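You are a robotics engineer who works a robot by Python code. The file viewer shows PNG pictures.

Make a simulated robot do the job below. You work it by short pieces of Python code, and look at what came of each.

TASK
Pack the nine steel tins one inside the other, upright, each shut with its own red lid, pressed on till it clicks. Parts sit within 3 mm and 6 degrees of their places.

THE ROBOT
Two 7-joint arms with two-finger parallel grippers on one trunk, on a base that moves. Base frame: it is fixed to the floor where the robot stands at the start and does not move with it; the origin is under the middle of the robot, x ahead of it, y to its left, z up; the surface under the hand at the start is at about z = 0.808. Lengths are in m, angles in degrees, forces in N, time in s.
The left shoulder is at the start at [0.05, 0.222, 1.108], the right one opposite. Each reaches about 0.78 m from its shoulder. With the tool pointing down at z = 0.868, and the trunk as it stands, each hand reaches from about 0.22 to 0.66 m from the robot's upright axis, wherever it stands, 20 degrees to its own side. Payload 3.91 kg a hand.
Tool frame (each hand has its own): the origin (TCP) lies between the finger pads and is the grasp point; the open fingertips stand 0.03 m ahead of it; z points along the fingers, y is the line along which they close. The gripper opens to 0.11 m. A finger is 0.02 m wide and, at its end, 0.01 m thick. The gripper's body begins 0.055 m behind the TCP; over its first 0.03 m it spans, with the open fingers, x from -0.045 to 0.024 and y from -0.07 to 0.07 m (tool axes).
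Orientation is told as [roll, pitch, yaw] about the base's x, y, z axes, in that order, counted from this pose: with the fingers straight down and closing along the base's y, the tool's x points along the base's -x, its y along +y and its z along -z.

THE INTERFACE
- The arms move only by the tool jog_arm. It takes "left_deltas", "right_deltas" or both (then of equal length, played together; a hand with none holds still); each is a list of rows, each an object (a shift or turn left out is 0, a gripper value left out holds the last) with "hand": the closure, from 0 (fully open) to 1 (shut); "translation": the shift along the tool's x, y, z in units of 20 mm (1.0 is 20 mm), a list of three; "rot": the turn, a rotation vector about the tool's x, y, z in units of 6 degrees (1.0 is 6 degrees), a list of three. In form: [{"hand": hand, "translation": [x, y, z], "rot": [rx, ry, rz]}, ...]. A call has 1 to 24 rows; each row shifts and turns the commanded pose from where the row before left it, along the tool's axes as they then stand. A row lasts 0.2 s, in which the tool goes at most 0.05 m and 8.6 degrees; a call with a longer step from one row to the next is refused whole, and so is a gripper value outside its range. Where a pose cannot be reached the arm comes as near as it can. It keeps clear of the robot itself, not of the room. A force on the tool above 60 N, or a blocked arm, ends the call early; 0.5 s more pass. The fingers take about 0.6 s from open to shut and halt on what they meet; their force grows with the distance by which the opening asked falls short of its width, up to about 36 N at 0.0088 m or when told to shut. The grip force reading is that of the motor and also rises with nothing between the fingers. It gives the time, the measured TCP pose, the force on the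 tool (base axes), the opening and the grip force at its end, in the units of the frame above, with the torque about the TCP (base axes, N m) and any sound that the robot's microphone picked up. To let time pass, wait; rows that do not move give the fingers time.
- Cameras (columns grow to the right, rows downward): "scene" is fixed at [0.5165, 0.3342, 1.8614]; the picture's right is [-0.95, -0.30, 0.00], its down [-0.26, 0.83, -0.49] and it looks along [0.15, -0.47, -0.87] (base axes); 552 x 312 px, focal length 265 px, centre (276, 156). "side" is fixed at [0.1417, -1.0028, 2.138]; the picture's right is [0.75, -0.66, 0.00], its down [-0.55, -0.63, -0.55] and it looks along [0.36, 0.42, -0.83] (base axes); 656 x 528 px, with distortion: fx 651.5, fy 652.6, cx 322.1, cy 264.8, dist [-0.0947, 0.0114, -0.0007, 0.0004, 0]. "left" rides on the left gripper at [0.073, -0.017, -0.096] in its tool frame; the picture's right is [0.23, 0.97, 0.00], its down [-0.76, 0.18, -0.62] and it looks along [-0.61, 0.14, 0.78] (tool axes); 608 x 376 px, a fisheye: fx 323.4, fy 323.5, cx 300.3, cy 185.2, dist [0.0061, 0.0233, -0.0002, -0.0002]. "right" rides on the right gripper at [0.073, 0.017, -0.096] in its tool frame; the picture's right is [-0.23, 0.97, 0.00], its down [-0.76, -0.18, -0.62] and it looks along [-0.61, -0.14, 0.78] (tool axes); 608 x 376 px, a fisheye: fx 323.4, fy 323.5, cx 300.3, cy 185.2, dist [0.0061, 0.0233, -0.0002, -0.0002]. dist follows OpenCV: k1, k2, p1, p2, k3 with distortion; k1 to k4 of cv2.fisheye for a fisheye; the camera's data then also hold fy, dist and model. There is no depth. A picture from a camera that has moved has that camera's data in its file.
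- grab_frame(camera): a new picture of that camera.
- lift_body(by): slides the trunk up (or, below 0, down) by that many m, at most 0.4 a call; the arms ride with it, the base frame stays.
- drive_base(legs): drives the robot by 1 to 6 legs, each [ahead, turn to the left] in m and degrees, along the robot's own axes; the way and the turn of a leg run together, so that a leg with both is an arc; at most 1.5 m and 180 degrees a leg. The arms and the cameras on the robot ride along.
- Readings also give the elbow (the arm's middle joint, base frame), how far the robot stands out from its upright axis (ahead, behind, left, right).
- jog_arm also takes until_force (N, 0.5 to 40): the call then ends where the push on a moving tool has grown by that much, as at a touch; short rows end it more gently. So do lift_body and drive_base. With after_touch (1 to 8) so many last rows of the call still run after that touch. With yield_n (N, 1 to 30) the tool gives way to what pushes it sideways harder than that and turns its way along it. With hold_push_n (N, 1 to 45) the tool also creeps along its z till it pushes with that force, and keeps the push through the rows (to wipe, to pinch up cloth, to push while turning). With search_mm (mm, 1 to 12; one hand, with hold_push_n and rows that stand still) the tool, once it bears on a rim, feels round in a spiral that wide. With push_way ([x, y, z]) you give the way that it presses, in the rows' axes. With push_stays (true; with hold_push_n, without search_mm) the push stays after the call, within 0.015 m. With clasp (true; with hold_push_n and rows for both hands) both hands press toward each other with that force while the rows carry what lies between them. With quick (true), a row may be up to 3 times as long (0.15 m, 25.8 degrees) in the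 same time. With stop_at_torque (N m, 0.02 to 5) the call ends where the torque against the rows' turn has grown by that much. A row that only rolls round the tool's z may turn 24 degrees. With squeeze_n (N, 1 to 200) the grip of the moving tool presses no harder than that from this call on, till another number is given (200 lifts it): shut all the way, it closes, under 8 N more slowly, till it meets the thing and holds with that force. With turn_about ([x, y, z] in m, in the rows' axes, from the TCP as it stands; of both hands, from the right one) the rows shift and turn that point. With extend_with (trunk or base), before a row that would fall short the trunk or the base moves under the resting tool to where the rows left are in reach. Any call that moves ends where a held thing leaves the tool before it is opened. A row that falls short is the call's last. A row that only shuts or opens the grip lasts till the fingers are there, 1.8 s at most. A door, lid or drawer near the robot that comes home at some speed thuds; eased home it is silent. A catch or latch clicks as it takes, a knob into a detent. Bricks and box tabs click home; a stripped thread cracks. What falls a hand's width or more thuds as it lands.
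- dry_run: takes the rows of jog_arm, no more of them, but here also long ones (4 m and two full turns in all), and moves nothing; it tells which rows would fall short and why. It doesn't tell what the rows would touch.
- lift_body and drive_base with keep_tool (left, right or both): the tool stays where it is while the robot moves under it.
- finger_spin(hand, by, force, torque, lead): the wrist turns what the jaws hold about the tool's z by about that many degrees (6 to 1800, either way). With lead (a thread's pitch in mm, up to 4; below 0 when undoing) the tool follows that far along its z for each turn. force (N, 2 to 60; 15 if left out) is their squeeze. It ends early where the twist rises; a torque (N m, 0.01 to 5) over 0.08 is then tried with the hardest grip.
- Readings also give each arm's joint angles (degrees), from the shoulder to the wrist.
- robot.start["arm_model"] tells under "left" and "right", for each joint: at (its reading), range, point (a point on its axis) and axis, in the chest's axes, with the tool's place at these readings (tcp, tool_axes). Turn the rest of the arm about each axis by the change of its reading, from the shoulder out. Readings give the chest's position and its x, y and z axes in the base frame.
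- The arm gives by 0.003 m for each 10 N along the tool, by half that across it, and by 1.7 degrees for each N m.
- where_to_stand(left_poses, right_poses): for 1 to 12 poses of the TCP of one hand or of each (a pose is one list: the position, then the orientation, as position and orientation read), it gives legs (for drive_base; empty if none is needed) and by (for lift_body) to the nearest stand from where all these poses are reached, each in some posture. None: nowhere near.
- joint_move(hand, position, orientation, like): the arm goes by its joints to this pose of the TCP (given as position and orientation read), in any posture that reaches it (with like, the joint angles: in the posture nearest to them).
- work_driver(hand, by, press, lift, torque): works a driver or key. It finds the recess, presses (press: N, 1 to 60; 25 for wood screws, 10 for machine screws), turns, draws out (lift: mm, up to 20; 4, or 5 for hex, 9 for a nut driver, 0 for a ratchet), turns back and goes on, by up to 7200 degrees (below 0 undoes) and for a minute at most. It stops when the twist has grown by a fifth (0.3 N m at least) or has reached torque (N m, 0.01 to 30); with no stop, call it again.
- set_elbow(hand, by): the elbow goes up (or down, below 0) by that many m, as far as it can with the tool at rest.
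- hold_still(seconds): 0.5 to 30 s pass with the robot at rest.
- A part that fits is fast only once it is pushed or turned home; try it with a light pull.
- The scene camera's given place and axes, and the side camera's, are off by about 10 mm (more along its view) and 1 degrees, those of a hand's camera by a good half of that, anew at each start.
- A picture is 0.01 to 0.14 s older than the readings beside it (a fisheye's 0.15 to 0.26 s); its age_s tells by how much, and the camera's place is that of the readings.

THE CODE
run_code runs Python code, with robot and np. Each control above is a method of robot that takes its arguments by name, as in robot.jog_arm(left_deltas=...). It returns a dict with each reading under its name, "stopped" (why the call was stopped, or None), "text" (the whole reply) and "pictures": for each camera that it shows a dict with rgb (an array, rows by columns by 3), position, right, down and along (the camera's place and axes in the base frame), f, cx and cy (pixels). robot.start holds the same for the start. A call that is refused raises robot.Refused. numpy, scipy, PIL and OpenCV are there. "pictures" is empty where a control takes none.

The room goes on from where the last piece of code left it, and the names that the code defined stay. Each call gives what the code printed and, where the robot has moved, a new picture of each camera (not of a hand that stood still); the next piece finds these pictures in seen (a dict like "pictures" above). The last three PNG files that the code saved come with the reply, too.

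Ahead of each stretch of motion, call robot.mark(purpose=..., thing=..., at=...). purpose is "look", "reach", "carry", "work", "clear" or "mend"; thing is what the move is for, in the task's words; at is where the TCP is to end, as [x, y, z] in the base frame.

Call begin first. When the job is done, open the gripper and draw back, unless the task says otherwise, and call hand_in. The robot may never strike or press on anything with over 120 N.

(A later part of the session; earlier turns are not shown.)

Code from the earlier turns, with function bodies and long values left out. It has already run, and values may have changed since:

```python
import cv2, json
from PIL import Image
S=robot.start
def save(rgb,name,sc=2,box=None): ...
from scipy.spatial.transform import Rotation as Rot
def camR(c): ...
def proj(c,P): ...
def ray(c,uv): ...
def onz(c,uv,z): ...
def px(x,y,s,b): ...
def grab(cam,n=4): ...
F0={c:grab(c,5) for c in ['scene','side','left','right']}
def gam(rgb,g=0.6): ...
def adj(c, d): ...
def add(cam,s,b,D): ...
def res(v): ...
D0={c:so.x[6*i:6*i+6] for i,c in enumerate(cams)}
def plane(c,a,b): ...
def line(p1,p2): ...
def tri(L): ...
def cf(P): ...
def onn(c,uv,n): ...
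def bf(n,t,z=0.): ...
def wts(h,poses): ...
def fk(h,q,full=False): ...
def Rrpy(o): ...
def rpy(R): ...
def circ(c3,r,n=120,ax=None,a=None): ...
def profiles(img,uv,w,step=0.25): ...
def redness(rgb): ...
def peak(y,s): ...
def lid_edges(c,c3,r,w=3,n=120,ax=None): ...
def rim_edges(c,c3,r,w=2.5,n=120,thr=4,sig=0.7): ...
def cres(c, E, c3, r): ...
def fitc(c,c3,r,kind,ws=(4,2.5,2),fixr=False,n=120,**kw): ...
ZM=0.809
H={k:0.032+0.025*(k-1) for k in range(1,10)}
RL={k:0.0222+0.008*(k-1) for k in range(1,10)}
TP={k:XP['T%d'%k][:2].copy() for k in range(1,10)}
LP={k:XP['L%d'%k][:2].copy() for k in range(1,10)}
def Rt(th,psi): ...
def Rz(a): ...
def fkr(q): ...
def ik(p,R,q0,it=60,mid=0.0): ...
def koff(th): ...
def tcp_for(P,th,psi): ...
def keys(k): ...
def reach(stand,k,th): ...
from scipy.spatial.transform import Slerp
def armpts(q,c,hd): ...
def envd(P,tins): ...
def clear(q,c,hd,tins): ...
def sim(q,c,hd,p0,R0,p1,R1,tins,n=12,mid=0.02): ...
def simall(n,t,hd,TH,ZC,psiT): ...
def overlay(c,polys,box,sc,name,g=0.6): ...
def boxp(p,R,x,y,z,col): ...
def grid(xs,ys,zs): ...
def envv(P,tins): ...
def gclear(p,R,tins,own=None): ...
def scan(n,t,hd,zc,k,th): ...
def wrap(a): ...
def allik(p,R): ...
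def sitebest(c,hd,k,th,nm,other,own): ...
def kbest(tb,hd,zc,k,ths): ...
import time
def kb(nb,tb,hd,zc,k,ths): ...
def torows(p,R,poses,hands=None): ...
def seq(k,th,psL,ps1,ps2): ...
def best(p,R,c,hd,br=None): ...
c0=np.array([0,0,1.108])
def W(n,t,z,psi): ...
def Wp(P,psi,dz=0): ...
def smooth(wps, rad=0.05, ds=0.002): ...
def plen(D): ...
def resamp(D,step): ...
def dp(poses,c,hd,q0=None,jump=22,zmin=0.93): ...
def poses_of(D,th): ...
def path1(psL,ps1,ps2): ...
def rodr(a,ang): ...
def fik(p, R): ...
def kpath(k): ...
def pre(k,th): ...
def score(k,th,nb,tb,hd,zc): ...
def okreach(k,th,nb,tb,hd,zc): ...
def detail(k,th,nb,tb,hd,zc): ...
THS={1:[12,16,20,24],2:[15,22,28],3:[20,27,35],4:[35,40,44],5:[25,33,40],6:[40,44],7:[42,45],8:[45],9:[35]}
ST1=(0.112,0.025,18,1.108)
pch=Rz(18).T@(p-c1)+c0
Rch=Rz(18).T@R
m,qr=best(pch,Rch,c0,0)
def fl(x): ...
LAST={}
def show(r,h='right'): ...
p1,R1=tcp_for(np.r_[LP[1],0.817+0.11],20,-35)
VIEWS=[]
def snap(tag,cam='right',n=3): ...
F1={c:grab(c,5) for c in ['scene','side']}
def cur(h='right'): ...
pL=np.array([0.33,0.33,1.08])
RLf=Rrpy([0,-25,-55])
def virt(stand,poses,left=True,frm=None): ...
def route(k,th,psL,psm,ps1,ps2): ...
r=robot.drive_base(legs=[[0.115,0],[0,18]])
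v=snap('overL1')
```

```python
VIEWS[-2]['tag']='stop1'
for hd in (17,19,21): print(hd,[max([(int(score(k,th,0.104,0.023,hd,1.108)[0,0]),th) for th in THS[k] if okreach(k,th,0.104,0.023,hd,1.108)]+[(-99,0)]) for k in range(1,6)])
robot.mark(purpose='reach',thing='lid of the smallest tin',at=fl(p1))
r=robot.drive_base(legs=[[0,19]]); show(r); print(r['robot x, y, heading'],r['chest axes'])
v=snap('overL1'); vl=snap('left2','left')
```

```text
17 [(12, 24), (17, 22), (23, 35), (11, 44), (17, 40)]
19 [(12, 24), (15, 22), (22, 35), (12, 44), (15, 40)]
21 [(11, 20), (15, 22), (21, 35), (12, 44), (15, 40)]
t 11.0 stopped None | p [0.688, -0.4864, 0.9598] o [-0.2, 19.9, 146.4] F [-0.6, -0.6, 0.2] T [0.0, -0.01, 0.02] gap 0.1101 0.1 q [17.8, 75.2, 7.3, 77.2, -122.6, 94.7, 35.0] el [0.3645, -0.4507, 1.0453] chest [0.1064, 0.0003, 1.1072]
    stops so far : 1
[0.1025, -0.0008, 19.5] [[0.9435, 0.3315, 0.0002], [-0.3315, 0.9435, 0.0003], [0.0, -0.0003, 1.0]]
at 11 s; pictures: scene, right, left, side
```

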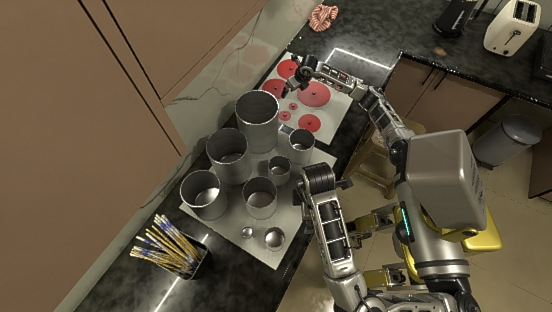

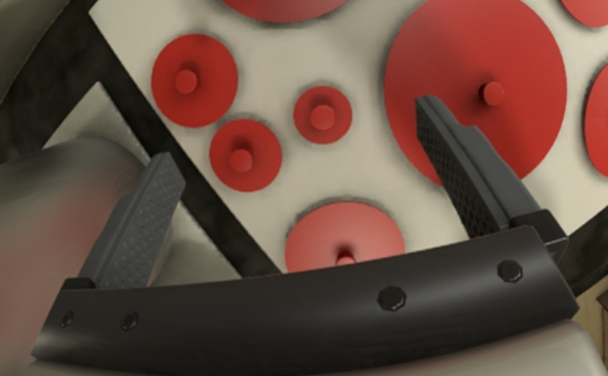

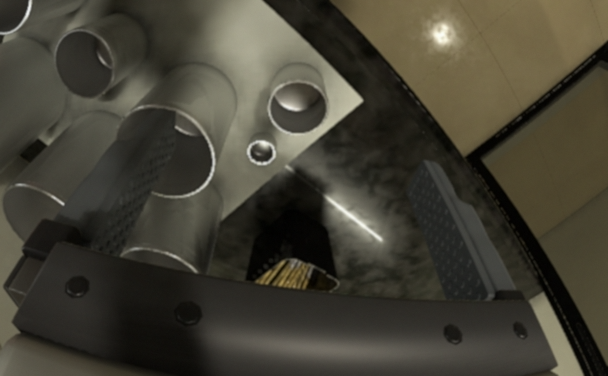

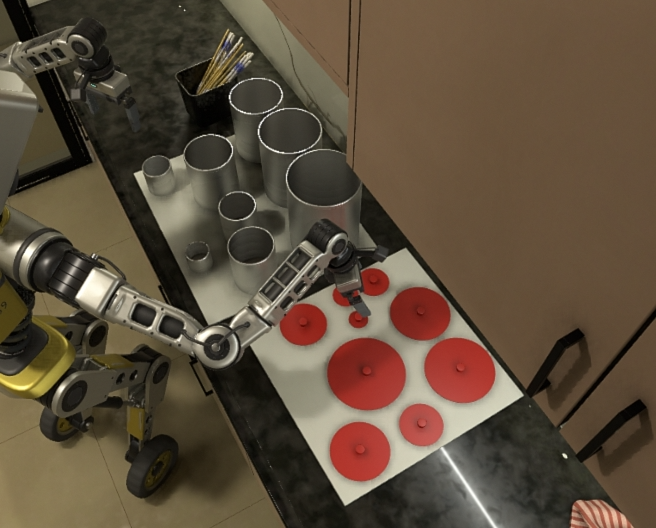

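```python
MOUNT={'right':(np.array([0.0733,0.0172,-0.096]),None),'left':(np.array([0.0733,-0.0172,-0.096]),None)}
for h in ['left','right']:
    v=dict(F0[h]); v.update(tag='start',cam=h,tcp=np.array(S[h+'_position']),Rt=Rrpy(S[h+'_orientation'])); VIEWS.append(v)
for c in ['scene','side']:
    v=dict(F1[c]); v.update(tag='F1',cam=c); VIEWS.append(v)
Rm=camR(F0['right'])@Rrpy(S['right_orientation']); al=np.array([-0.607,-0.1427,0.7817]); al/=np.linalg.norm(al); rt_=np.cross(al,[0,0,1.]); rt_/=np.linalg.norm(rt_); rt_*=np.sign(rt_[1]); Rm=np.array([rt_,np.cross(al,rt_),al]); print(Rm)
MR={'right':Rm,'left':np.diag([-1,1,1])@Rm@np.diag([1,-1,1])}
def basecam(v):
    if v['cam'] in('scene','side'): return v
    if 'bc' not in v:
        h=v['cam']; q={k:x for k,x in v.items()}
        q['position']=0.5*(np.array(v['position'])+v['tcp']+v['Rt']@MOUNT[h][0])
        M=camR(v)+MR[h]@v['Rt'].T; u,_,vt=np.linalg.svd(M); q['right'],q['down'],q['along']=u@vt; v['bc']=q
    return v['bc']
for v in VIEWS:
    if v['cam'] in MR: print(v['tag'],v['cam'],v['Rt'].T@(v['position']-v['tcp']),np.degrees(Rot.from_matrix(camR(v)@v['Rt']@MR[v['cam']].T).as_rotvec()))
G=dict(scene=D0['scene'].copy(),side=D0['side'].copy(),left=D0['left'].copy(),right=D0['right'].copy(),
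  lz=np.array([0.817,0.002]),lr=np.array([0.0222,0.008]),th=np.array([ZM+0.032,0.025]),tr=np.array([0.0208,0.008]),bias=np.zeros(4))
for k in range(1,10): G['L%d'%k]=LP[k].copy(); G['T%d'%k]=TP[k].copy()
def vcam(v,G=G):
    d=G[v['cam']]; key='v%d'%id(v)
    return adj(basecam(v),d+G[key] if key in G else d)
def obj(nm,G=G):
    k=int(nm[1])
    if nm[0]=='L': return np.r_[G[nm],G['lz'][0]],G['lr'][0]+G['lr'][1]*(k-1)
    return np.r_[G[nm],G['th'][0]+G['th'][1]*(k-1)],G['tr'][0]+G['tr'][1]*(k-1)
def gripmask(v,E):
    # True where a pixel of a hand camera is not covered by fingers or body
    h=v['cam']
    if h not in MR or len(E)==0: return np.ones(len(E),bool)
    c=dict(v); c['position']=MOUNT[h][0]; c['right'],c['down'],c['along']=MR[h]; c=adj(c,G[h]); g=v.get('gap',0.11)/2; m=np.zeros((376,608),np.uint8)
    for sgn in(-1,1):
        for zz,tk in [((-0.06,0.0),0.016),((-0.005,0.030),0.011)]:
            P=grid([-.012,0,.012],[sgn*(g-.001),sgn*(g+tk)],np.linspace(*zz,5)); cv2.fillConvexPoly(m,cv2.convexHull(proj(c,P).astype(np.int32)),1)
    P=np.array([[0.025,y,-0.057] for y in np.linspace(-.056,.056,15)]); uv=proj(c,P); cv2.fillPoly(m,[np.vstack([uv,[[607,330],[607,375],[0,375],[0,340]]]).astype(np.int32)],1)
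    m=cv2.dilate(m,np.ones((7,7),np.uint8)); I=np.clip(np.round(E).astype(int),0,[607,375]); return m[I[:,1],I[:,0]]==0
def occl(c,P,tins,skip=None):
    o=np.zeros(len(P),bool); cp=np.array(c['position'])
    for k in tins:
        if k==skip: continue
        c3,r=obj('T%d'%k); s=np.clip((c3[2]+0.004-P[:,2])/(cp[2]-P[:,2]),0,1); A=P[:,:2]; B=A+(cp[:2]-A)*s[:,None]; d=B-A
        t=np.clip(np.sum((c3[:2]-A)*d,1)/np.maximum(np.sum(d*d,1),1e-12),0,1); o|=(np.linalg.norm(A+d*t[:,None]-c3[:2],axis=1)<r+0.005)&(s>0)
    return o
def collect(v,names,w,tins=range(1,10)):
    c=vcam(v); out={}
    for nm in names:
        c3,r=obj(nm); d=c3-c['position']
        if d@c['along']/np.linalg.norm(d)<0.55: continue
        rp=r/np.linalg.norm(d)*c['f']; n=int(np.clip(rp*3,30,120))
        E=lid_edges(c,c3,r,w,n) if nm[0]=='L' else rim_edges(c,c3,r,w,n,thr=5,sig=0.7 if v['cam'] not in MR else 1.0)
        if len(E): E=E[gripmask(v,E)]
        if len(E): E=E[~occl(c,onz(c,E,c3[2]),tins,int(nm[1]) if nm[0]=='T' else None)]
        if len(E)>=10: out[nm]=E
    v['E']=out; return out
def eres(c,E,c3,r,tau=0.):
    P=onz(c,E,c3[2]); u=P[:,:2]-c3[:2]; u/=np.linalg.norm(u,axis=1)[:,None]; z=np.full(len(E),c3[2])
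    if tau: z=z-tau*(np.sum(u*(c['position'][:2]-c3[:2]-r*u),1)>0)
    Q=np.c_[c3[:2]+r*u,z]; a=proj(c,Q); t=proj(c,Q+1e-4*np.c_[-u[:,1],u[:,0],0*z])-a; t/=np.linalg.norm(t,axis=1)[:,None]; e=E-a
    return e[:,0]*t[:,1]*-1+e[:,1]*t[:,0]
CI={'scene':0,'side':1,'left':2,'right':3}
def vres(v,Gx):
    c=vcam(v,Gx); r=[]
    for nm,E in v['E'].items():
        c3,rr=obj(nm,Gx); e=eres(c,E,c3,rr,Gx['lz'][1] if nm[0]=='L' else 0)
        if nm[0]=='L': e=e-Gx['bias'][CI[v['cam']]]
        r.append(e/(0.5 if nm[0]=='L' else 0.9))
    return np.concatenate(r) if r else np.zeros(0)
def bundle(views,fs=1.0,it=6):
    for v in views:
        if v['cam'] in MR: G.setdefault('v%d'%id(v),np.zeros(6))
    ks=[k for k in G if k[0]!='v']+['v%d'%id(v) for v in views if v['cam'] in MR]; off=np.cumsum([0]+[len(G[k]) for k in ks]); ix={k:np.arange(off[i],off[i+1]) for i,k in enumerate(ks)}; N=off[-1]
    sig=np.full(N,1.0); mu=np.concatenate([G[k] for k in ks])
    for k in ks:
        if k in CI: sig[ix[k]]=(1 if k in('scene','side') else .55)*np.array([.006,.006,.012,.012,.012,.012]); mu[ix[k]]=0
        if k[0]=='v': sig[ix[k]]=[.0004]*3+[.0015]*3; mu[ix[k]]=0
    sig[ix['lz']]=[.01,.0007]; mu[ix['lz']]=[.817,.002]; sig[ix['bias']]=0.3; mu[ix['bias']]=0
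    for _ in range(it):
        x=np.concatenate([G[k] for k in ks]); A=np.diag(1/sig**2); b=-(x-mu)/sig**2
        for v in views:
            if not v.get('E'): continue
            r0=vres(v,G); dep=[v['cam'],'lz','lr','th','tr','bias']+list(v['E'])+(['v%d'%id(v)] if v['cam'] in MR else []); J=np.zeros((len(r0),N))
            for k in dep:
                if k[0]=='v': J[:,ix[k]]=J[:,ix[v['cam']]]; continue
                for j in range(len(G[k])):
                    if k=='bias' and j!=CI[v['cam']]: continue
                    Gx=dict(G); Gx[k]=G[k].copy(); Gx[k][j]+=1e-5; J[:,ix[k][j]]=(vres(v,Gx)-r0)/1e-5
            w=1/(1+(r0/fs)**2); A+=J.T@(J*w[:,None]); b-=J.T@(w*r0)
        dx=np.linalg.solve(A,b)
        for k in ks: G[k]=G[k]+dx[ix[k]]
    sd_=np.sqrt(np.diag(np.linalg.inv(A))); return {k:sd_[ix[k]] for k in ks}
ALL=['L%d'%k for k in range(1,10)]+['T%d'%k for k in range(1,10)]
t0=time.time()
for w,fs in [(6,4),(3.5,2),(2,1)]:
    for v in VIEWS: collect(v,ALL,w if v['cam'] in MR else min(w,2.5))
    SD=bundle(VIEWS,fs,4)
print(time.time()-t0)
for v in VIEWS: print(v['tag'],v['cam'],{k:len(e) for k,e in v['E'].items()},round(np.median(np.abs(vres(v,G))),2),G.get('v%d'%id(v),np.zeros(1))*1000)
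for k in G:
    if k[0]!='v': print(k,G[k]*1000,SD[k]*1000)
```

```text
[[-0.2289  0.9735  0.    ]
 [-0.761  -0.1789 -0.6236]
 [-0.607  -0.1427  0.7818]]
ready right [ 0.0728  0.0191 -0.0964] [-0.0313  0.0199  0.0487]
stop1 right [ 0.0725  0.0181 -0.0936] [-0.1445 -0.1543  0.0617]
left1 left [ 0.0727 -0.0163 -0.0964] [-0.1465  0.1358 -0.0947]
overL1 right [ 0.0726  0.0166 -0.0946] [ 0.0332 -0.0256  0.2388]
left2 left [ 0.074  -0.0158 -0.0957] [-0.1584 -0.0398 -0.0668]
start left [ 0.0737 -0.015  -0.0967] [-0.0011  0.1419 -0.1035]
start right [ 0.0743  0.0176 -0.0947] [0.0825 0.0049 0.0344]
79.4572594165802
ready right {'L1': 46, 'L2': 34, 'L5': 66, 'L6': 57, 'L9': 96} 0.16 [ 0.2404  0.6849 -1.0351 -0.1586  1.735  -8.9567]
stop1 right {'L1': 60, 'L2': 58, 'L3': 70, 'L5': 11, 'L6': 72, 'L7': 78, 'L9': 103} 0.19 [ 1.3941 -0.7338  0.181  -0.4876 -1.4014  3.7265]
left1 left {'L1': 33, 'L2': 42, 'L3': 43, 'L5': 69, 'L7': 51, 'T1': 37, 'T2': 16, 'T3': 63, 'T4': 25, 'T5': 117, 'T6': 120, 'T7': 31, 'T8': 29} 0.18 [-0.1959 -0.2557 -0.0856 -0.6854 -0.8631  1.3278]
overL1 right {'L1': 89, 'L2': 113, 'L3': 120, 'L5': 65, 'L7': 27, 'L9': 74} 0.14 [-1.5868  0.2684 -0.2705  0.1771  0.2906  2.3562]
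left2 left {'T1': 37, 'T3': 44, 'T4': 43, 'T6': 54, 'T7': 27, 'T8': 19} 0.2 [ 0.3914  0.1468 -0.1118  0.4789  1.594  -1.0427]
start left {'L1': 31, 'L2': 24, 'L3': 16, 'L5': 84, 'L7': 66, 'L9': 40, 'T1': 29, 'T3': 49, 'T4': 10, 'T5': 40, 'T6': 109} 0.21 [-0.2399  0.0514  0.2323  0.963  -0.5253  0.3171]
start right {'L1': 32, 'L2': 38, 'L3': 46, 'L5': 88, 'L6': 66, 'L7': 87, 'L8': 47, 'L9': 67, 'T1': 21, 'T3': 48, 'T4': 28, 'T5': 42, 'T6': 19} 0.22 [ 0.0219 -0.2422  1.162   0.4875 -0.7886  3.1694]
F1 scene {'L1': 30, 'L2': 24, 'L4': 30, 'L5': 26, 'L6': 30, 'L7': 26, 'L8': 39, 'L9': 48, 'T2': 11, 'T4': 13, 'T5': 29, 'T6': 24, 'T7': 45, 'T8': 43, 'T9': 51} 0.13 [0.]
F1 side {'L1': 30, 'L2': 37, 'L3': 46, 'L4': 64, 'L5': 71, 'L6': 88, 'L7': 90, 'L8': 104, 'L9': 116, 'T2': 11, 'T3': 32, 'T4': 54, 'T5': 63, 'T6': 65, 'T7': 76, 'T8': 93, 'T9': 90} 0.12 [0.]
scene [  1.6507   2.3123  -4.8064 -17.2177   2.9685  -4.5205] [2.4196 2.2652 3.1334 1.6239 1.9227 1.9497]
side [ 5.6059 -0.508   5.4963  4.873  -4.8782  9.7268] [2.0205 2.4784 2.728  1.3745 1.3708 1.4446]
left [-3.0209 -3.9142  9.4898 14.6448  3.9799 11.657 ] [0.7395 1.5992 2.478  1.2635 1.5219 1.5733]
right [ 4.7314 -1.5468 10.1611  0.3567 -3.1848  5.7198] [0.5672 1.4841 2.5315 0.9366 1.0448 1.579 ]
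lz [815.5584   1.5382] [2.9497 0.1335]
lr [23.0878  7.9694] [0.0583 0.0123]
th [838.391  25.465] [3.018  0.1169]
tr [20.2026  8.0101] [0.1153 0.0276]
bias [-301.8365 -270.3164 -398.6282 -453.8039] [34.5736 32.5231 38.8723 46.8266]
L1 [ 687.6651 -497.204 ] [0.7755 0.5482]
T1 [685.1888 156.4409] [1.1976 0.9555]
L2 [ 709.8477 -429.3271] [0.7714 0.5411]
T2 [ 505.4069 -123.3186] [0.9571 0.6096]
L3 [ 783.9341 -445.9144] [0.8513 0.6276]
T3 [574.4164 153.051 ] [1.049  0.8496]
L4 [ 613.6165 -770.998 ] [0.9727 0.7794]
T4 [ 640.7527 -113.613 ] [0.818  0.5851]
L5 [ 584.298  -422.3651] [0.6717 0.4289]
T5 [ 585.3901 -244.6374] [0.7012 0.4511]
L6 [ 478.5137 -726.1805] [0.837  0.6682]
T6 [670.2554  33.0307] [0.9566 0.731 ]
L7 [ 806.6519 -580.8155] [0.9381 0.7274]
T7 [868.1997  91.5695] [1.2226 1.0319]
L8 [ 768.768  -739.3299] [1.0536 0.8432]
T8 [836.8381 -85.6537] [1.0408 0.8539]
L9 [ 609.1614 -607.7637] [0.7871 0.5774]
T9 [ 784.1501 -270.9814] [0.9352 0.7679]
at 11 s; pictures: none, as the robot has not moved
```

```python
def ovl(v,names,name,sc=2,box=None,extra=[]):
    c=vcam(v); c['rgb']=v['rgb']; pl=[]
    for nm in names:
        c3,r=obj(nm); d=c3-c['position']
        if d@c['along']/np.linalg.norm(d)>0.4: pl.append((circ(c3,r),(0,255,0)))
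    for E in v.get('E',{}).values(): pl.append((E,(0,255,255),1))
    return overlay(c,pl+extra,box or (0,0,v['rgb'].shape[1],v['rgb'].shape[0]),sc,name)
VT={(v['tag'],v['cam']):v for v in VIEWS}
ovl(VT['ready','right'],ALL,'a.png',4,(0,0,340,300)); ovl(VT['stop1','right'],ALL,'b.png',3,(0,0,470,300)); ovl(VT['overL1','right'],ALL,'c.png',3,(130,0,608,300));
```

```text
at 11 s; pictures: a.png, b.png, c.png
```

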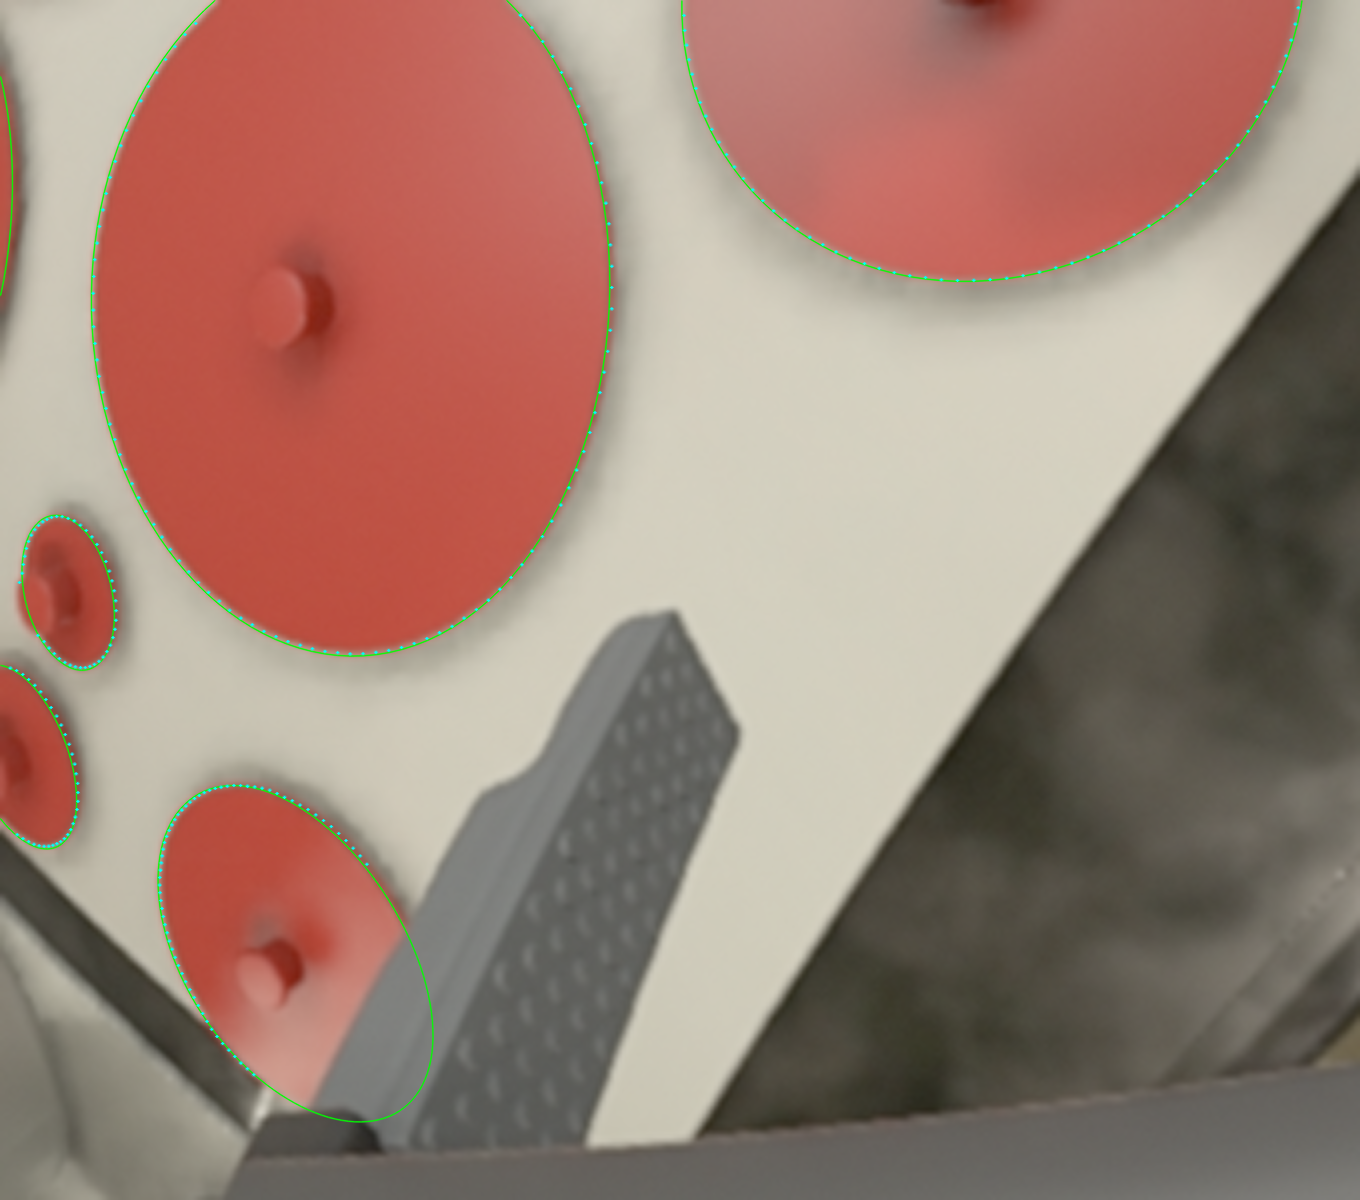

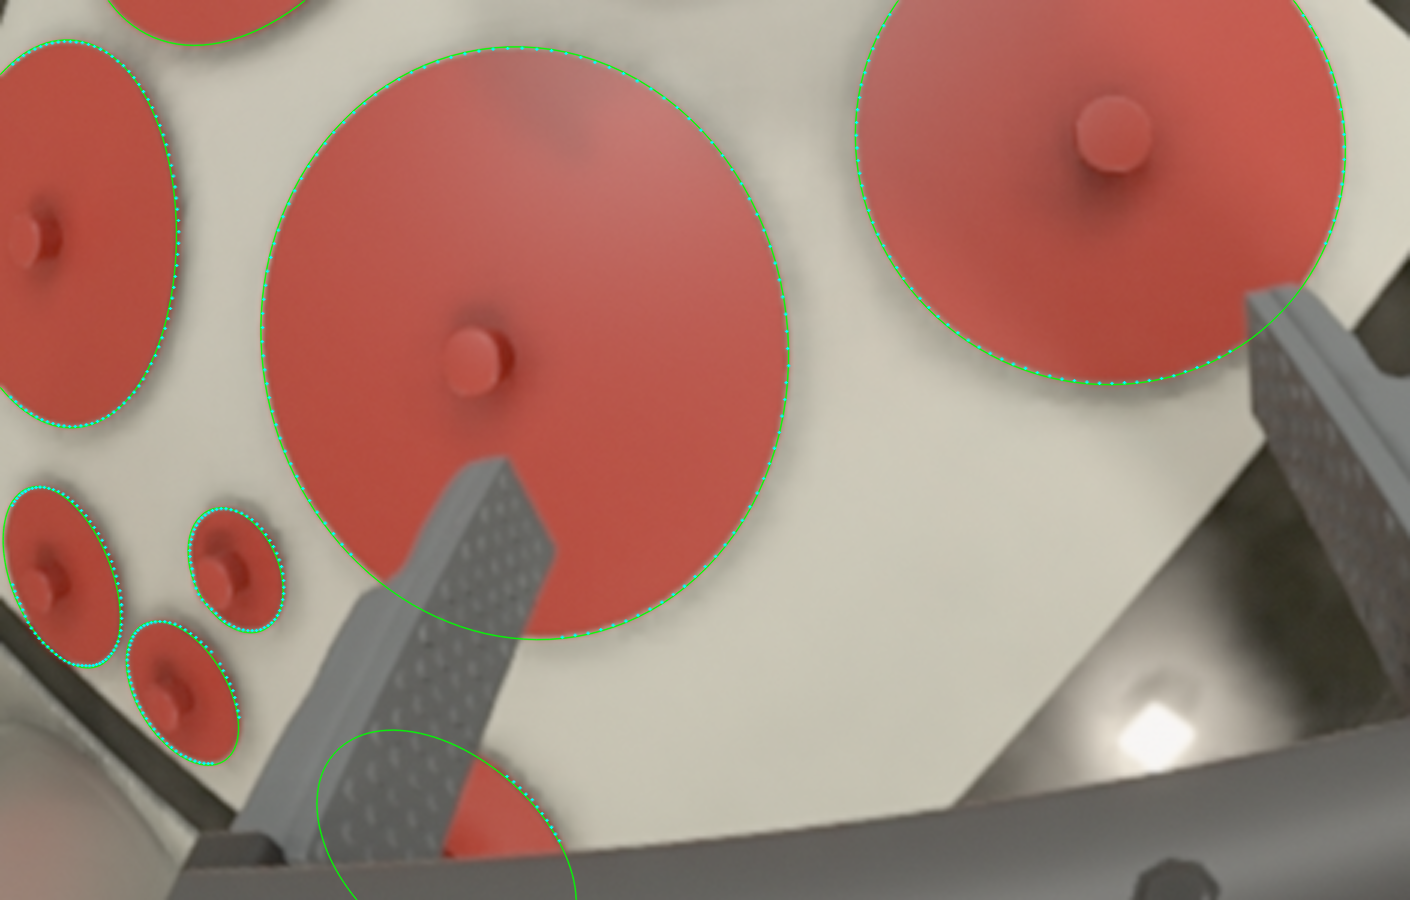

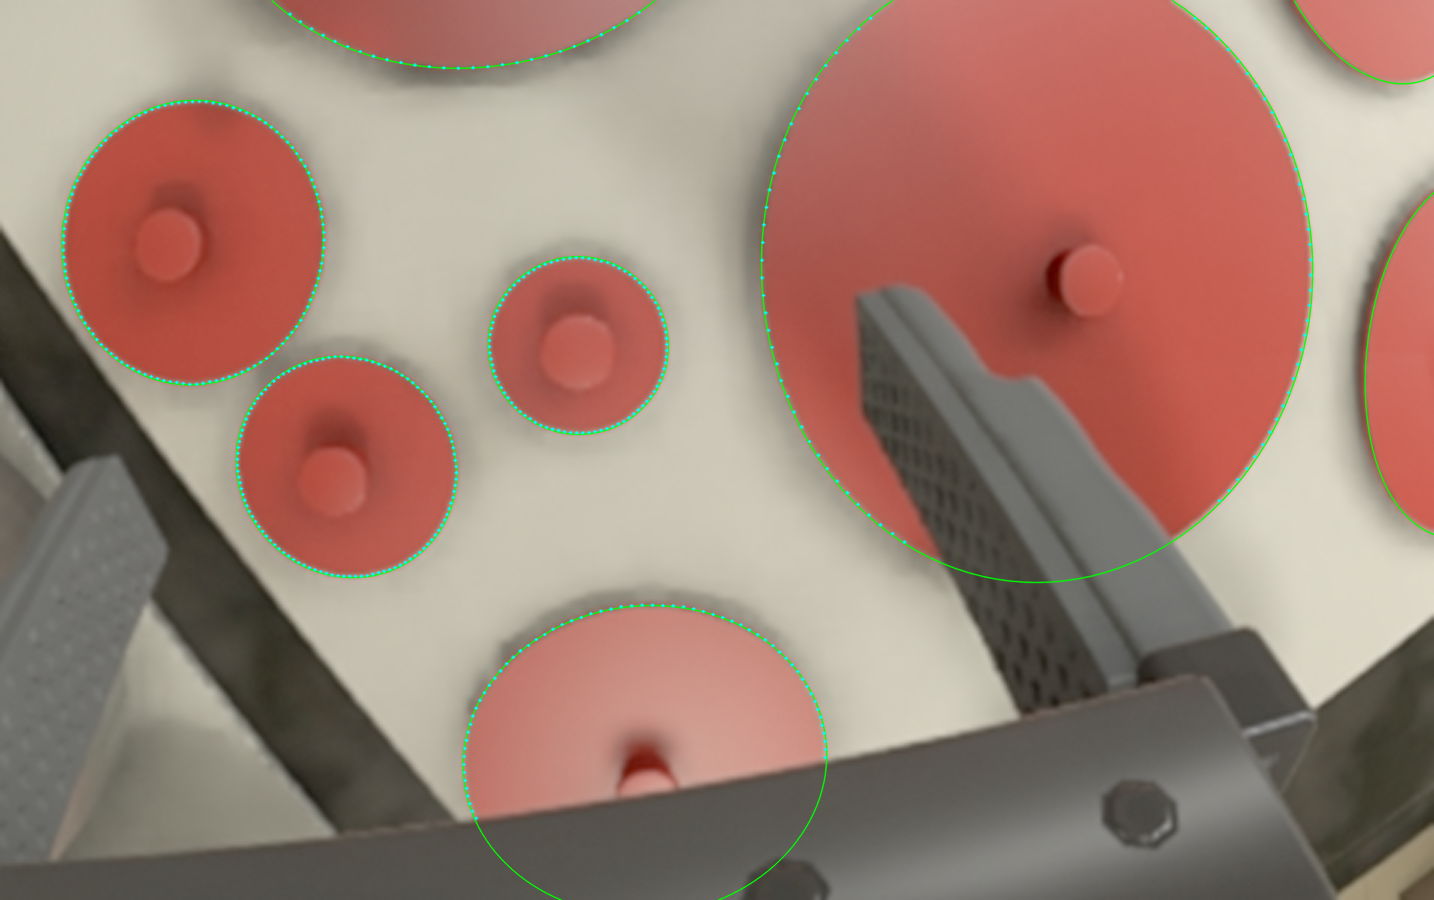

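```python
def prep(v):
    c=vcam(v); Rc=camR(c); D=[];SC=[];NEAR=[];NM=[]
    for nm,E in v['E'].items():
        c3,r=obj(nm); P=onz(c,E,c3[2]); u=P[:,:2]-c3[:2]; u/=np.linalg.norm(u,axis=1)[:,None]; z=np.full(len(E),c3[2]); Q=np.c_[c3[:2]+r*u,z]
        a=proj(c,Q); t=proj(c,Q+1e-4*np.c_[-u[:,1],u[:,0],0*z])-a; t/=np.linalg.norm(t,axis=1)[:,None]; e=(proj(c,Q+1e-4*np.c_[u,0*z])-a)/1e-4
        SC.append(np.abs(e[:,0]*t[:,1]-e[:,1]*t[:,0])); D.append(ray(c,E)@Rc.T); NEAR.append((np.sum(u*(c['position'][:2]-Q[:,:2]),1)>0)*(nm[0]=='L')); NM.append(nm)
    v['P']=(D,SC,NEAR,NM); b=basecam(v); v['b0']=(np.array(b['position']),camR(b))
def vres(v,Gx):
    d=Gx[v['cam']]+Gx.get('v%d'%id(v),0); p0,R0=v['b0']; p=p0+R0.T@d[:3]; Rc=Rot.from_rotvec(d[3:]).as_matrix().T@R0; r=[]
    for D,SC,NEAR,nm in zip(*v['P']):
        c3,rr=obj(nm,Gx); Dw=D@Rc; z=c3[2]-NEAR*Gx['lz'][1]; P=p[:2]+Dw[:,:2]*((z-p[2])/Dw[:,2])[:,None]
        e=(np.hypot(P[:,0]-c3[0],P[:,1]-c3[1])-rr)*SC
        r.append((e-Gx['bias'][CI[v['cam']]])/0.5 if nm[0]=='L' else e/0.9)
    return np.concatenate(r) if r else np.zeros(0)
VS=[.0004,.0015]; ZPRI=[.818,.002]
def bundle(views,fs=1.0,it=5):
    for v in views:
        if v['cam'] in MR: G.setdefault('v%d'%id(v),np.zeros(6))
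        prep(v)
    ks=[k for k in G if k[0]!='v']+['v%d'%id(v) for v in views if v['cam'] in MR]; off=np.cumsum([0]+[len(G[k]) for k in ks]); ix={k:np.arange(off[i],off[i+1]) for i,k in enumerate(ks)}; N=off[-1]
    sig=np.full(N,1.0); mu=np.concatenate([G[k] for k in ks])
    for k in ks:
        if k in CI: sig[ix[k]]=(1 if k in('scene','side') else .55)*np.array([.006,.006,.012,.012,.012,.012]); mu[ix[k]]=0
    for v in views:
        if v['cam'] in MR: k='v%d'%id(v); s=v.get('VS',VS); sig[ix[k]]=[s[0]]*3+[s[1]]*3; mu[ix[k]]=0
    sig[ix['lz']]=[ZPRI[1],.0007]; mu[ix['lz']]=[ZPRI[0],.002]; sig[ix['bias']]=0.3; mu[ix['bias']]=0
    for _ in range(it):
        x=np.concatenate([G[k] for k in ks]); A=np.diag(1/sig**2); b=-(x-mu)/sig**2
        for v in views:
            if not v.get('E'): continue
            r0=vres(v,G); dep=[v['cam'],'lz','lr','th','tr','bias']+[k for k in G if k in v['E'] or k in v.get('dep',[])]+(['v%d'%id(v)] if v['cam'] in MR else []); J=np.zeros((len(r0),N))
            for k in dep:
                if k[0]=='v': J[:,ix[k]]=J[:,ix[v['cam']]]; continue
                for j in range(len(G[k])):
                    if k=='bias' and j!=CI[v['cam']]: continue
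                    Gx=dict(G); Gx[k]=G[k].copy(); Gx[k][j]+=1e-6; J[:,ix[k][j]]=(vres(v,Gx)-r0)/1e-6
            w=1/(1+(r0/fs)**2); A+=J.T@(J*w[:,None]); b-=J.T@(w*r0)
        dx=np.linalg.solve(A,b)
        for k in ks: G[k]=G[k]+dx[ix[k]]
    sd_=np.sqrt(np.diag(np.linalg.inv(A))); return {k:sd_[ix[k]] for k in ks}
def report(keys=None):
    for v in VIEWS:
        if v.get('E'): print(v['tag'],v['cam'],round(np.sqrt(np.median(vres(v,G)**2)),2),(G.get('v%d'%id(v),np.zeros(1))*1000).round(1),(SD.get('v%d'%id(v),np.zeros(1))*1000).round(1))
    for k in keys or ['scene','side','left','right','lz','lr','th','tr','bias','L1','T1','T2']: print(k,(G[k]*1000).round(2),(SD[k]*1000).round(2))
t0=time.time(); VS=[.002,.008]; SD=bundle(VIEWS); report(); print(time.time()-t0)
print([ (v['tag'],v['age_s']) for v in VIEWS]); r=robot.grab_frame(camera='right'); print(np.abs(r['pictures']['right']['rgb']-VT['overL1','right']['rgb']).mean(),r.keys())
```

```text
ready right 0.12 [ 0.2  0.8 -2.   0.1  2.8 -8. ] [1.2 1.2 1.1 3.5 3.6 3.6]
stop1 right 0.16 [ 1.9 -0.9  0.3 -1.  -3.2  4.5] [1.1 1.2 1.  3.5 3.5 3.5]
left1 left 0.17 [-0.8 -1.1 -0.   2.5  1.   4.6] [1.2 1.2 1.2 3.9 3.9 3.9]
overL1 right 0.12 [-1.8  0.8  0.   0.7  0.8  4.1] [1.3 1.3 1.1 3.8 3.5 3.6]
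left2 left 0.18 [ 0.7  0.1 -0.1  6.3  2.1  1.8] [1.4 1.4 1.3 4.2 4.3 4. ]
start left 0.2 [-0.9  0.   0.7  5.7  1.1  3.7] [1.2 1.2 1.2 3.9 3.9 3.9]
start right 0.21 [ 1.2 -0.6  2.3  0.  -2.6  4.3] [1.8 1.7 1.4 3.5 3.7 3.5]
F1 scene 0.12 [0.] [0.]
F1 side 0.11 [0.] [0.]
scene [  3.36   1.7   -6.19 -16.63   2.32  -5.99] [3.07 2.36 4.54 1.64 2.24 3.11]
side [ 4.7  -2.8   4.11  4.63 -4.94  7.97] [2.85 2.43 5.06 1.39 2.01 2.67]
left [-2.62 -2.74  6.52  9.9   2.85  6.84] [1.86 1.85 2.24 3.86 4.06 4.15]
right [ 4.    0.02  6.94 -0.09 -1.52  3.33] [1.42 1.43 2.03 3.45 3.55 3.99]
lz [819.39   1.63] [1.76 0.13]
lr [23.04  7.97] [0.09 0.03]
th [841.98  25.44] [1.85 0.15]
tr [20.13  8.  ] [0.13 0.04]
bias [-308.41 -281.59 -416.38 -466.24] [34.46 32.28 38.17 45.85]
L1 [ 687.14 -496.44] [1.44 1.44]
T1 [683.52 155.84] [2.2 2.3]
T2 [ 504.49 -123.5 ] [1.56 1.46]
1.9511172771453857
[('ready', 0.24), ('stop1', 0.233), ('left1', 0.194), ('overL1', 0.233), ('left2', 0.194), ('start', 0.187), ('start', 0.226), ('F1', 0.034), ('F1', 0.02)]
2.665970666915516 dict_keys(['stopped', 'text', 'taken', 'pictures'])
at 11 s; pictures: none, as the robot has not moved
```

```python
VT['ready','right']['VS']=[.003,.015]
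for t in [('stop1','right'),('overL1','right'),('left1','left'),('left2','left')]: VT[t]['VS']=[.0015,.002]
VS=[.0004,.0013]; SD=bundle(VIEWS); report()
def toolcam(h='right',v=None):
    c=dict(v or VT['overL1','right']); c['position']=MOUNT[h][0]; c['right'],c['down'],c['along']=MR[h]; return adj(c,G[h])
ct=toolcam(); print(ct['position'])
v=VT['ready','right']; c=dict(ct); c['rgb']=v['rgb']
pl=[(np.array([[.01,s*.055,-.04],[.01,s*.055,.03],[-.01,s*.055,.03],[-.01,s*.055,-.04]]),(0,255,0)) for s in(-1,1)]
a=overlay(c,pl,(130,140,210,240),8,None); b=overlay(c,pl,(395,80,475,180),8,None); Image.fromarray(np.hstack([a,b])).save('a.png')
ims=[]
for tg,nm in [('ready','L9'),('ready','L5'),('stop1','L7'),('stop1','L9'),('overL1','L1'),('overL1','L9')]:
    v=VT[tg,'right']; c=vcam(v); c['rgb']=v['rgb']; c3,_=obj(nm); u=proj(c,c3+[0,0,.007])[0].astype(int); u=np.maximum(u,22)
    ims.append(overlay(c,[(circ(c3+[0,0,.015],.009),(0,255,0)),(circ(c3,.007),(0,255,255))],(u[0]-22,u[1]-22,u[0]+22,u[1]+22),10,None,0.8))
Image.fromarray(np.vstack([np.hstack(ims[:3]),np.hstack(ims[3:])])).save('b.png')
```

```text
ready right 0.12 [  0.6   1.   -3.2   0.2   4.6 -12.1] [1.1 1.1 0.9 1.5 1.7 1.2]
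stop1 right 0.16 [ 2.  -0.7 -0.9 -0.8 -1.4  0.4] [1.  1.  0.8 1.3 1.2 1. ]
left1 left 0.17 [-0.1 -0.6 -0.4 -1.7 -0.2  1.3] [0.6 0.6 0.5 1.2 1.1 1. ]
overL1 right 0.12 [-2.1  1.2 -1.   0.4  2.2 -0.1] [1.  1.  0.8 1.5 1.2 1.1]
left2 left 0.17 [ 1.7  0.6 -0.2  1.   1.1 -1.3] [0.9 0.9 0.7 1.5 1.5 1.3]
start left 0.2 [-0.2 -0.   0.1  0.8 -0.2  0.3] [0.4 0.4 0.4 1.1 1.  1. ]
start right 0.22 [ 0.1 -0.1  0.2  0.2 -0.5  0.3] [0.4 0.4 0.4 1.1 1.1 1. ]
F1 scene 0.13 [0.] [0.]
F1 side 0.11 [0.] [0.]
scene [  3.45   2.03  -9.51 -16.69   2.17  -6.27] [2.72 2.18 3.6  1.63 2.08 2.6 ]
side [ 5.3  -2.6  -0.    4.71 -5.27  7.73] [2.4  2.3  3.75 1.38 1.71 2.16]
left [-2.39 -2.88  5.77 14.54  4.34  9.91] [1.22 1.32 1.81 1.35 1.9  2.19]
right [ 4.62 -0.74  7.4  -0.18 -3.14  7.12] [0.85 0.99 1.84 1.12 1.55 2.29]
lz [819.11   1.63] [1.73 0.13]
lr [23.11  7.99] [0.07 0.02]
th [841.73  25.52] [1.82 0.13]
tr [20.2   8.03] [0.12 0.03]
bias [-309.34 -282.2  -415.41 -467.98] [34.46 32.26 38.15 45.8 ]
L1 [ 687.2 -496.9] [0.89 0.85]
T1 [683.43 157.36] [1.65 1.59]
T2 [ 503.94 -122.94] [1.14 0.95]
[ 0.0683  0.0208 -0.0897]
at 11 s; pictures: a.png, b.png
```

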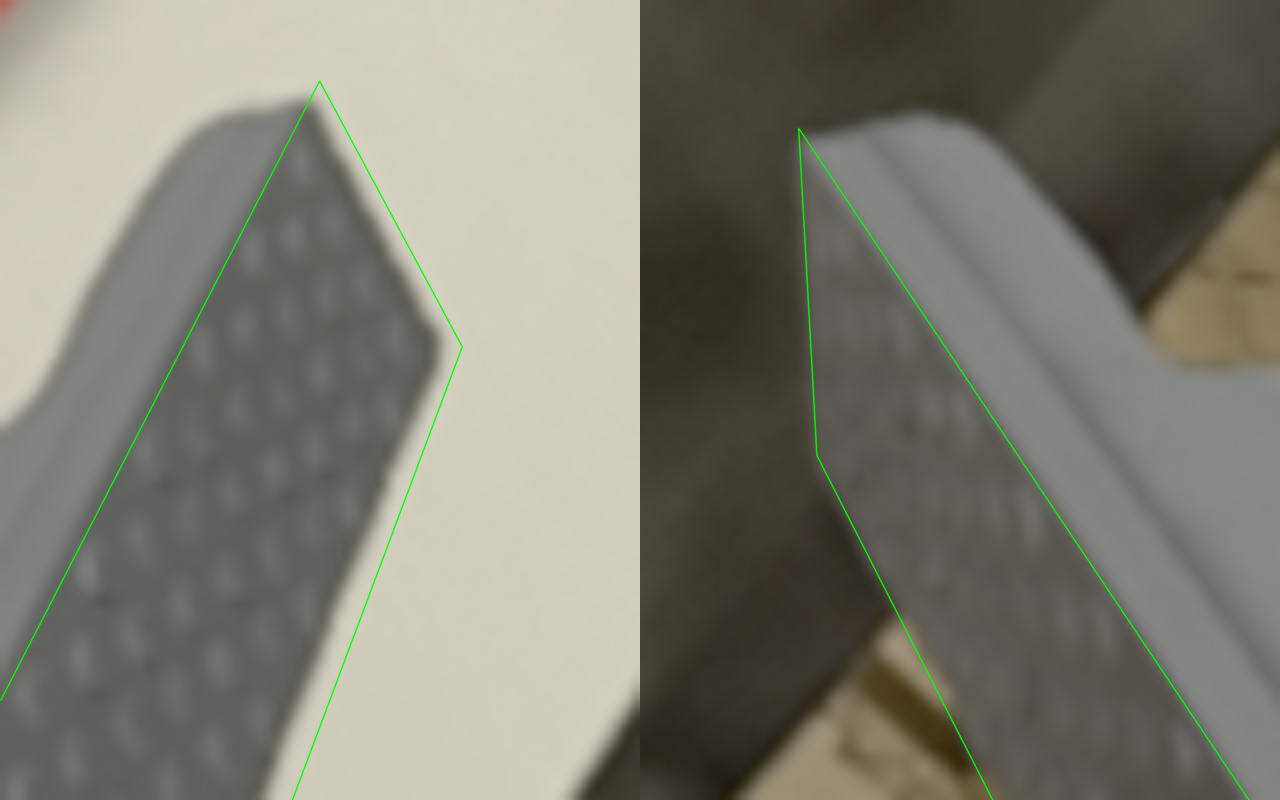

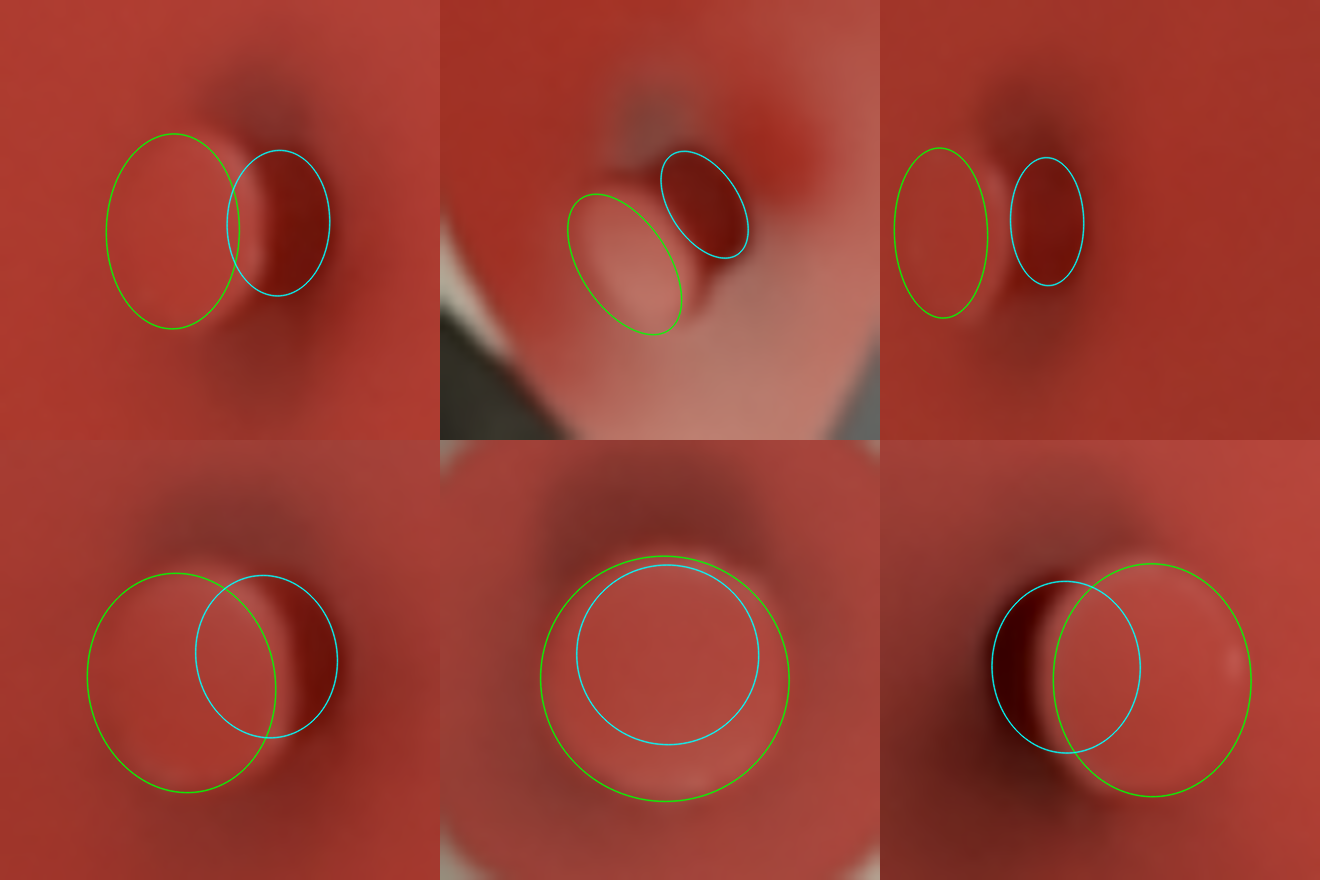

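```python
def est(h='right'):
    # measured tool pose: TCP reading averaged with the hand camera's reported pose when there is one for this rest
    p,R=cur(h); v=LAST.get('view')
    if h=='right' and v is not None and np.allclose(v['tcp'],p):
        b=basecam(v); R=camR(b).T@MR[h]; p=0.5*(p+np.array(v['position'])-R@MOUNT[h][0])
    return p,R
def profile(L,vmax,acc):
    # arc length at each row: ease in, cruise, ease out
    n=1
    while True:
        i=np.arange(n); v=np.minimum(np.minimum((i+1)*acc,(n-i)*acc),vmax)
        if v.sum()>=L: return np.cumsum(v)*L/v.sum()
        n+=1
def plan(wps,th,rad=0.04,vmax=0.047,acc=0.014,start=None):
    # wps: knob-point waypoints [x,y,z,yaw(,tilt)]; starts from the measured pose
    p,R=start or est(); th0=np.degrees(np.arccos(-R[2,2])); ps0=np.degrees(np.arctan2(R[1,0],R[0,0]))
    wps=[np.r_[w,th] if len(w)==4 else np.array(w,float) for w in wps]
    w0=np.r_[p+R@koff(th0),ps0,th0]; D=smooth([w0]+wps,rad); Rerr=Rot.from_matrix(R@Rt(th0,ps0).T).as_rotvec()
    PP=np.array([tcp_for(d[:3],d[4],d[3])[0] for d in D]); s=plen(np.c_[PP,D[:,3:]]); u=profile(s[-1],vmax,acc); out=[]
    for x in u:
        d=np.array([np.interp(x,s,D[:,j]) for j in range(5)]); Rr=Rot.from_rotvec(Rerr*(1-x/s[-1])).as_matrix()@Rt(d[4],d[3]); out.append((d[:3]-Rr@koff(d[4]),Rr))
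    return (p,R),out
def check(poses,tins,own=None,held=None):
    o=min((gclear(p,R,tins,own)+(i,) for i,(p,R) in enumerate(poses)))
    return round(float(o[0]),3),o[1],o[2]
def go(pl,hand=None,still=2,left=None,dry=True,**kw):
    (p,R),poses=pl; n=len(poses); hands=hand if hasattr(hand,'__len__') else [hand]*n
    rows=torows(p,R,poses,hands); still=min(still,24-n); rows+=[{'translation':[0,0,0]} for _ in range(still)]; args={'right_deltas':rows}
    if left is not None: args['left_deltas']=left+[{'translation':[0,0,0]} for _ in range(len(rows)-len(left))]
    if dry:
        t=robot.dry_run(**args)['text']
        if 'short' in t: print('DRY',t); return None
    r=robot.jog_arm(**args,**kw); LAST['view']=None; show(r); return r
def look(tag,n=3):
    v=snap(tag,'right',n); LAST['view']=v; return v
def lidp(k): return np.r_[G['L%d'%k],G['lz'][0]]
def rimp(k): return obj('T%d'%k)[0]
def sync():
    for k in range(1,10): TP[k]=G['T%d'%k].copy(); H[k]=rimp(k)[2]-ZM+0.001; RL[k]=obj('L%d'%k)[1]
sync()
def chest(): r=LAST['r']; a=np.array(r['chest axes']); return np.array(r['chest position']),np.degrees(np.arctan2(a[0,1],a[0,0]))
cc,hh=chest()
pl=plan([Wp(lidp(1),-35,0.022)],20,acc=0.006,vmax=0.014); n=len(pl[1]); print(n,check(pl[1],range(1,10)))
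pl0,Rl0=cur('left'); pl1=Rz(hh)@(pL-c0)+cc; Rl1=Rz(hh)@RLf; sl=Slerp([0,1],Rot.from_matrix([Rl0,Rl1]))
u=profile(1,0.125,0.05); lrows=torows(pl0,Rl0,[(pl0+s*(pl1-pl0),sl(s).as_matrix()) for s in u]); print(len(lrows))
robot.mark(purpose='reach',thing='lid of the smallest tin',at=fl(pl[1][-1][0]))
r=go(pl,hand=np.linspace(0.15,0.67,n),still=max(2,len(lrows)+2-n),left=lrows)
v=look('preL1'); show(r,'left')
```

```text
8 (0.07, 'counter', 7)
10
t 13.6 stopped None | p [0.682, -0.4926, 0.8751] o [-0.1, 19.9, 145.0] F [-0.1, 0.3, -0.4] T [0.03, 0.01, -0.01] gap 0.0361 0.1 q [3.7, 68.8, 13.8, 77.0, -126.8, 85.2, 36.3] el [0.346, -0.4452, 1.0025] chest [0.1064, 0.0006, 1.1072]
    left_mean force : [-0.19, 0.43, -0.03]
    right_mean force : [-0.1, -0.06, -0.26]
    left joints allow a turn about the tool's z of : [150.0, -190.0]
    right joints allow a turn about the tool's z of : [160.0, -220.0]
    stops so far : 1
t 13.6 stopped None | p [0.3058, 0.4207, 1.08] o [-0.2, -25.1, -35.3] F [0.0, 0.0, -0.5] T [0.01, 0.01, -0.04] gap 0.1101 0.0 q [98.3, 91.5, -66.8, 120.7, 116.3, -93.3, -19.1] el [-0.0086, 0.5104, 1.1181] chest [0.1064, 0.0006, 1.1072]
    left_mean force : [-0.19, 0.43, -0.03]
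    right_mean force : [-0.1, -0.06, -0.26]
    left joints allow a turn about the tool's z of : [150.0, -190.0]
    right joints allow a turn about the tool's z of : [160.0, -220.0]
    stops so far : 1
at 14 s; pictures: scene, right, left, side
```

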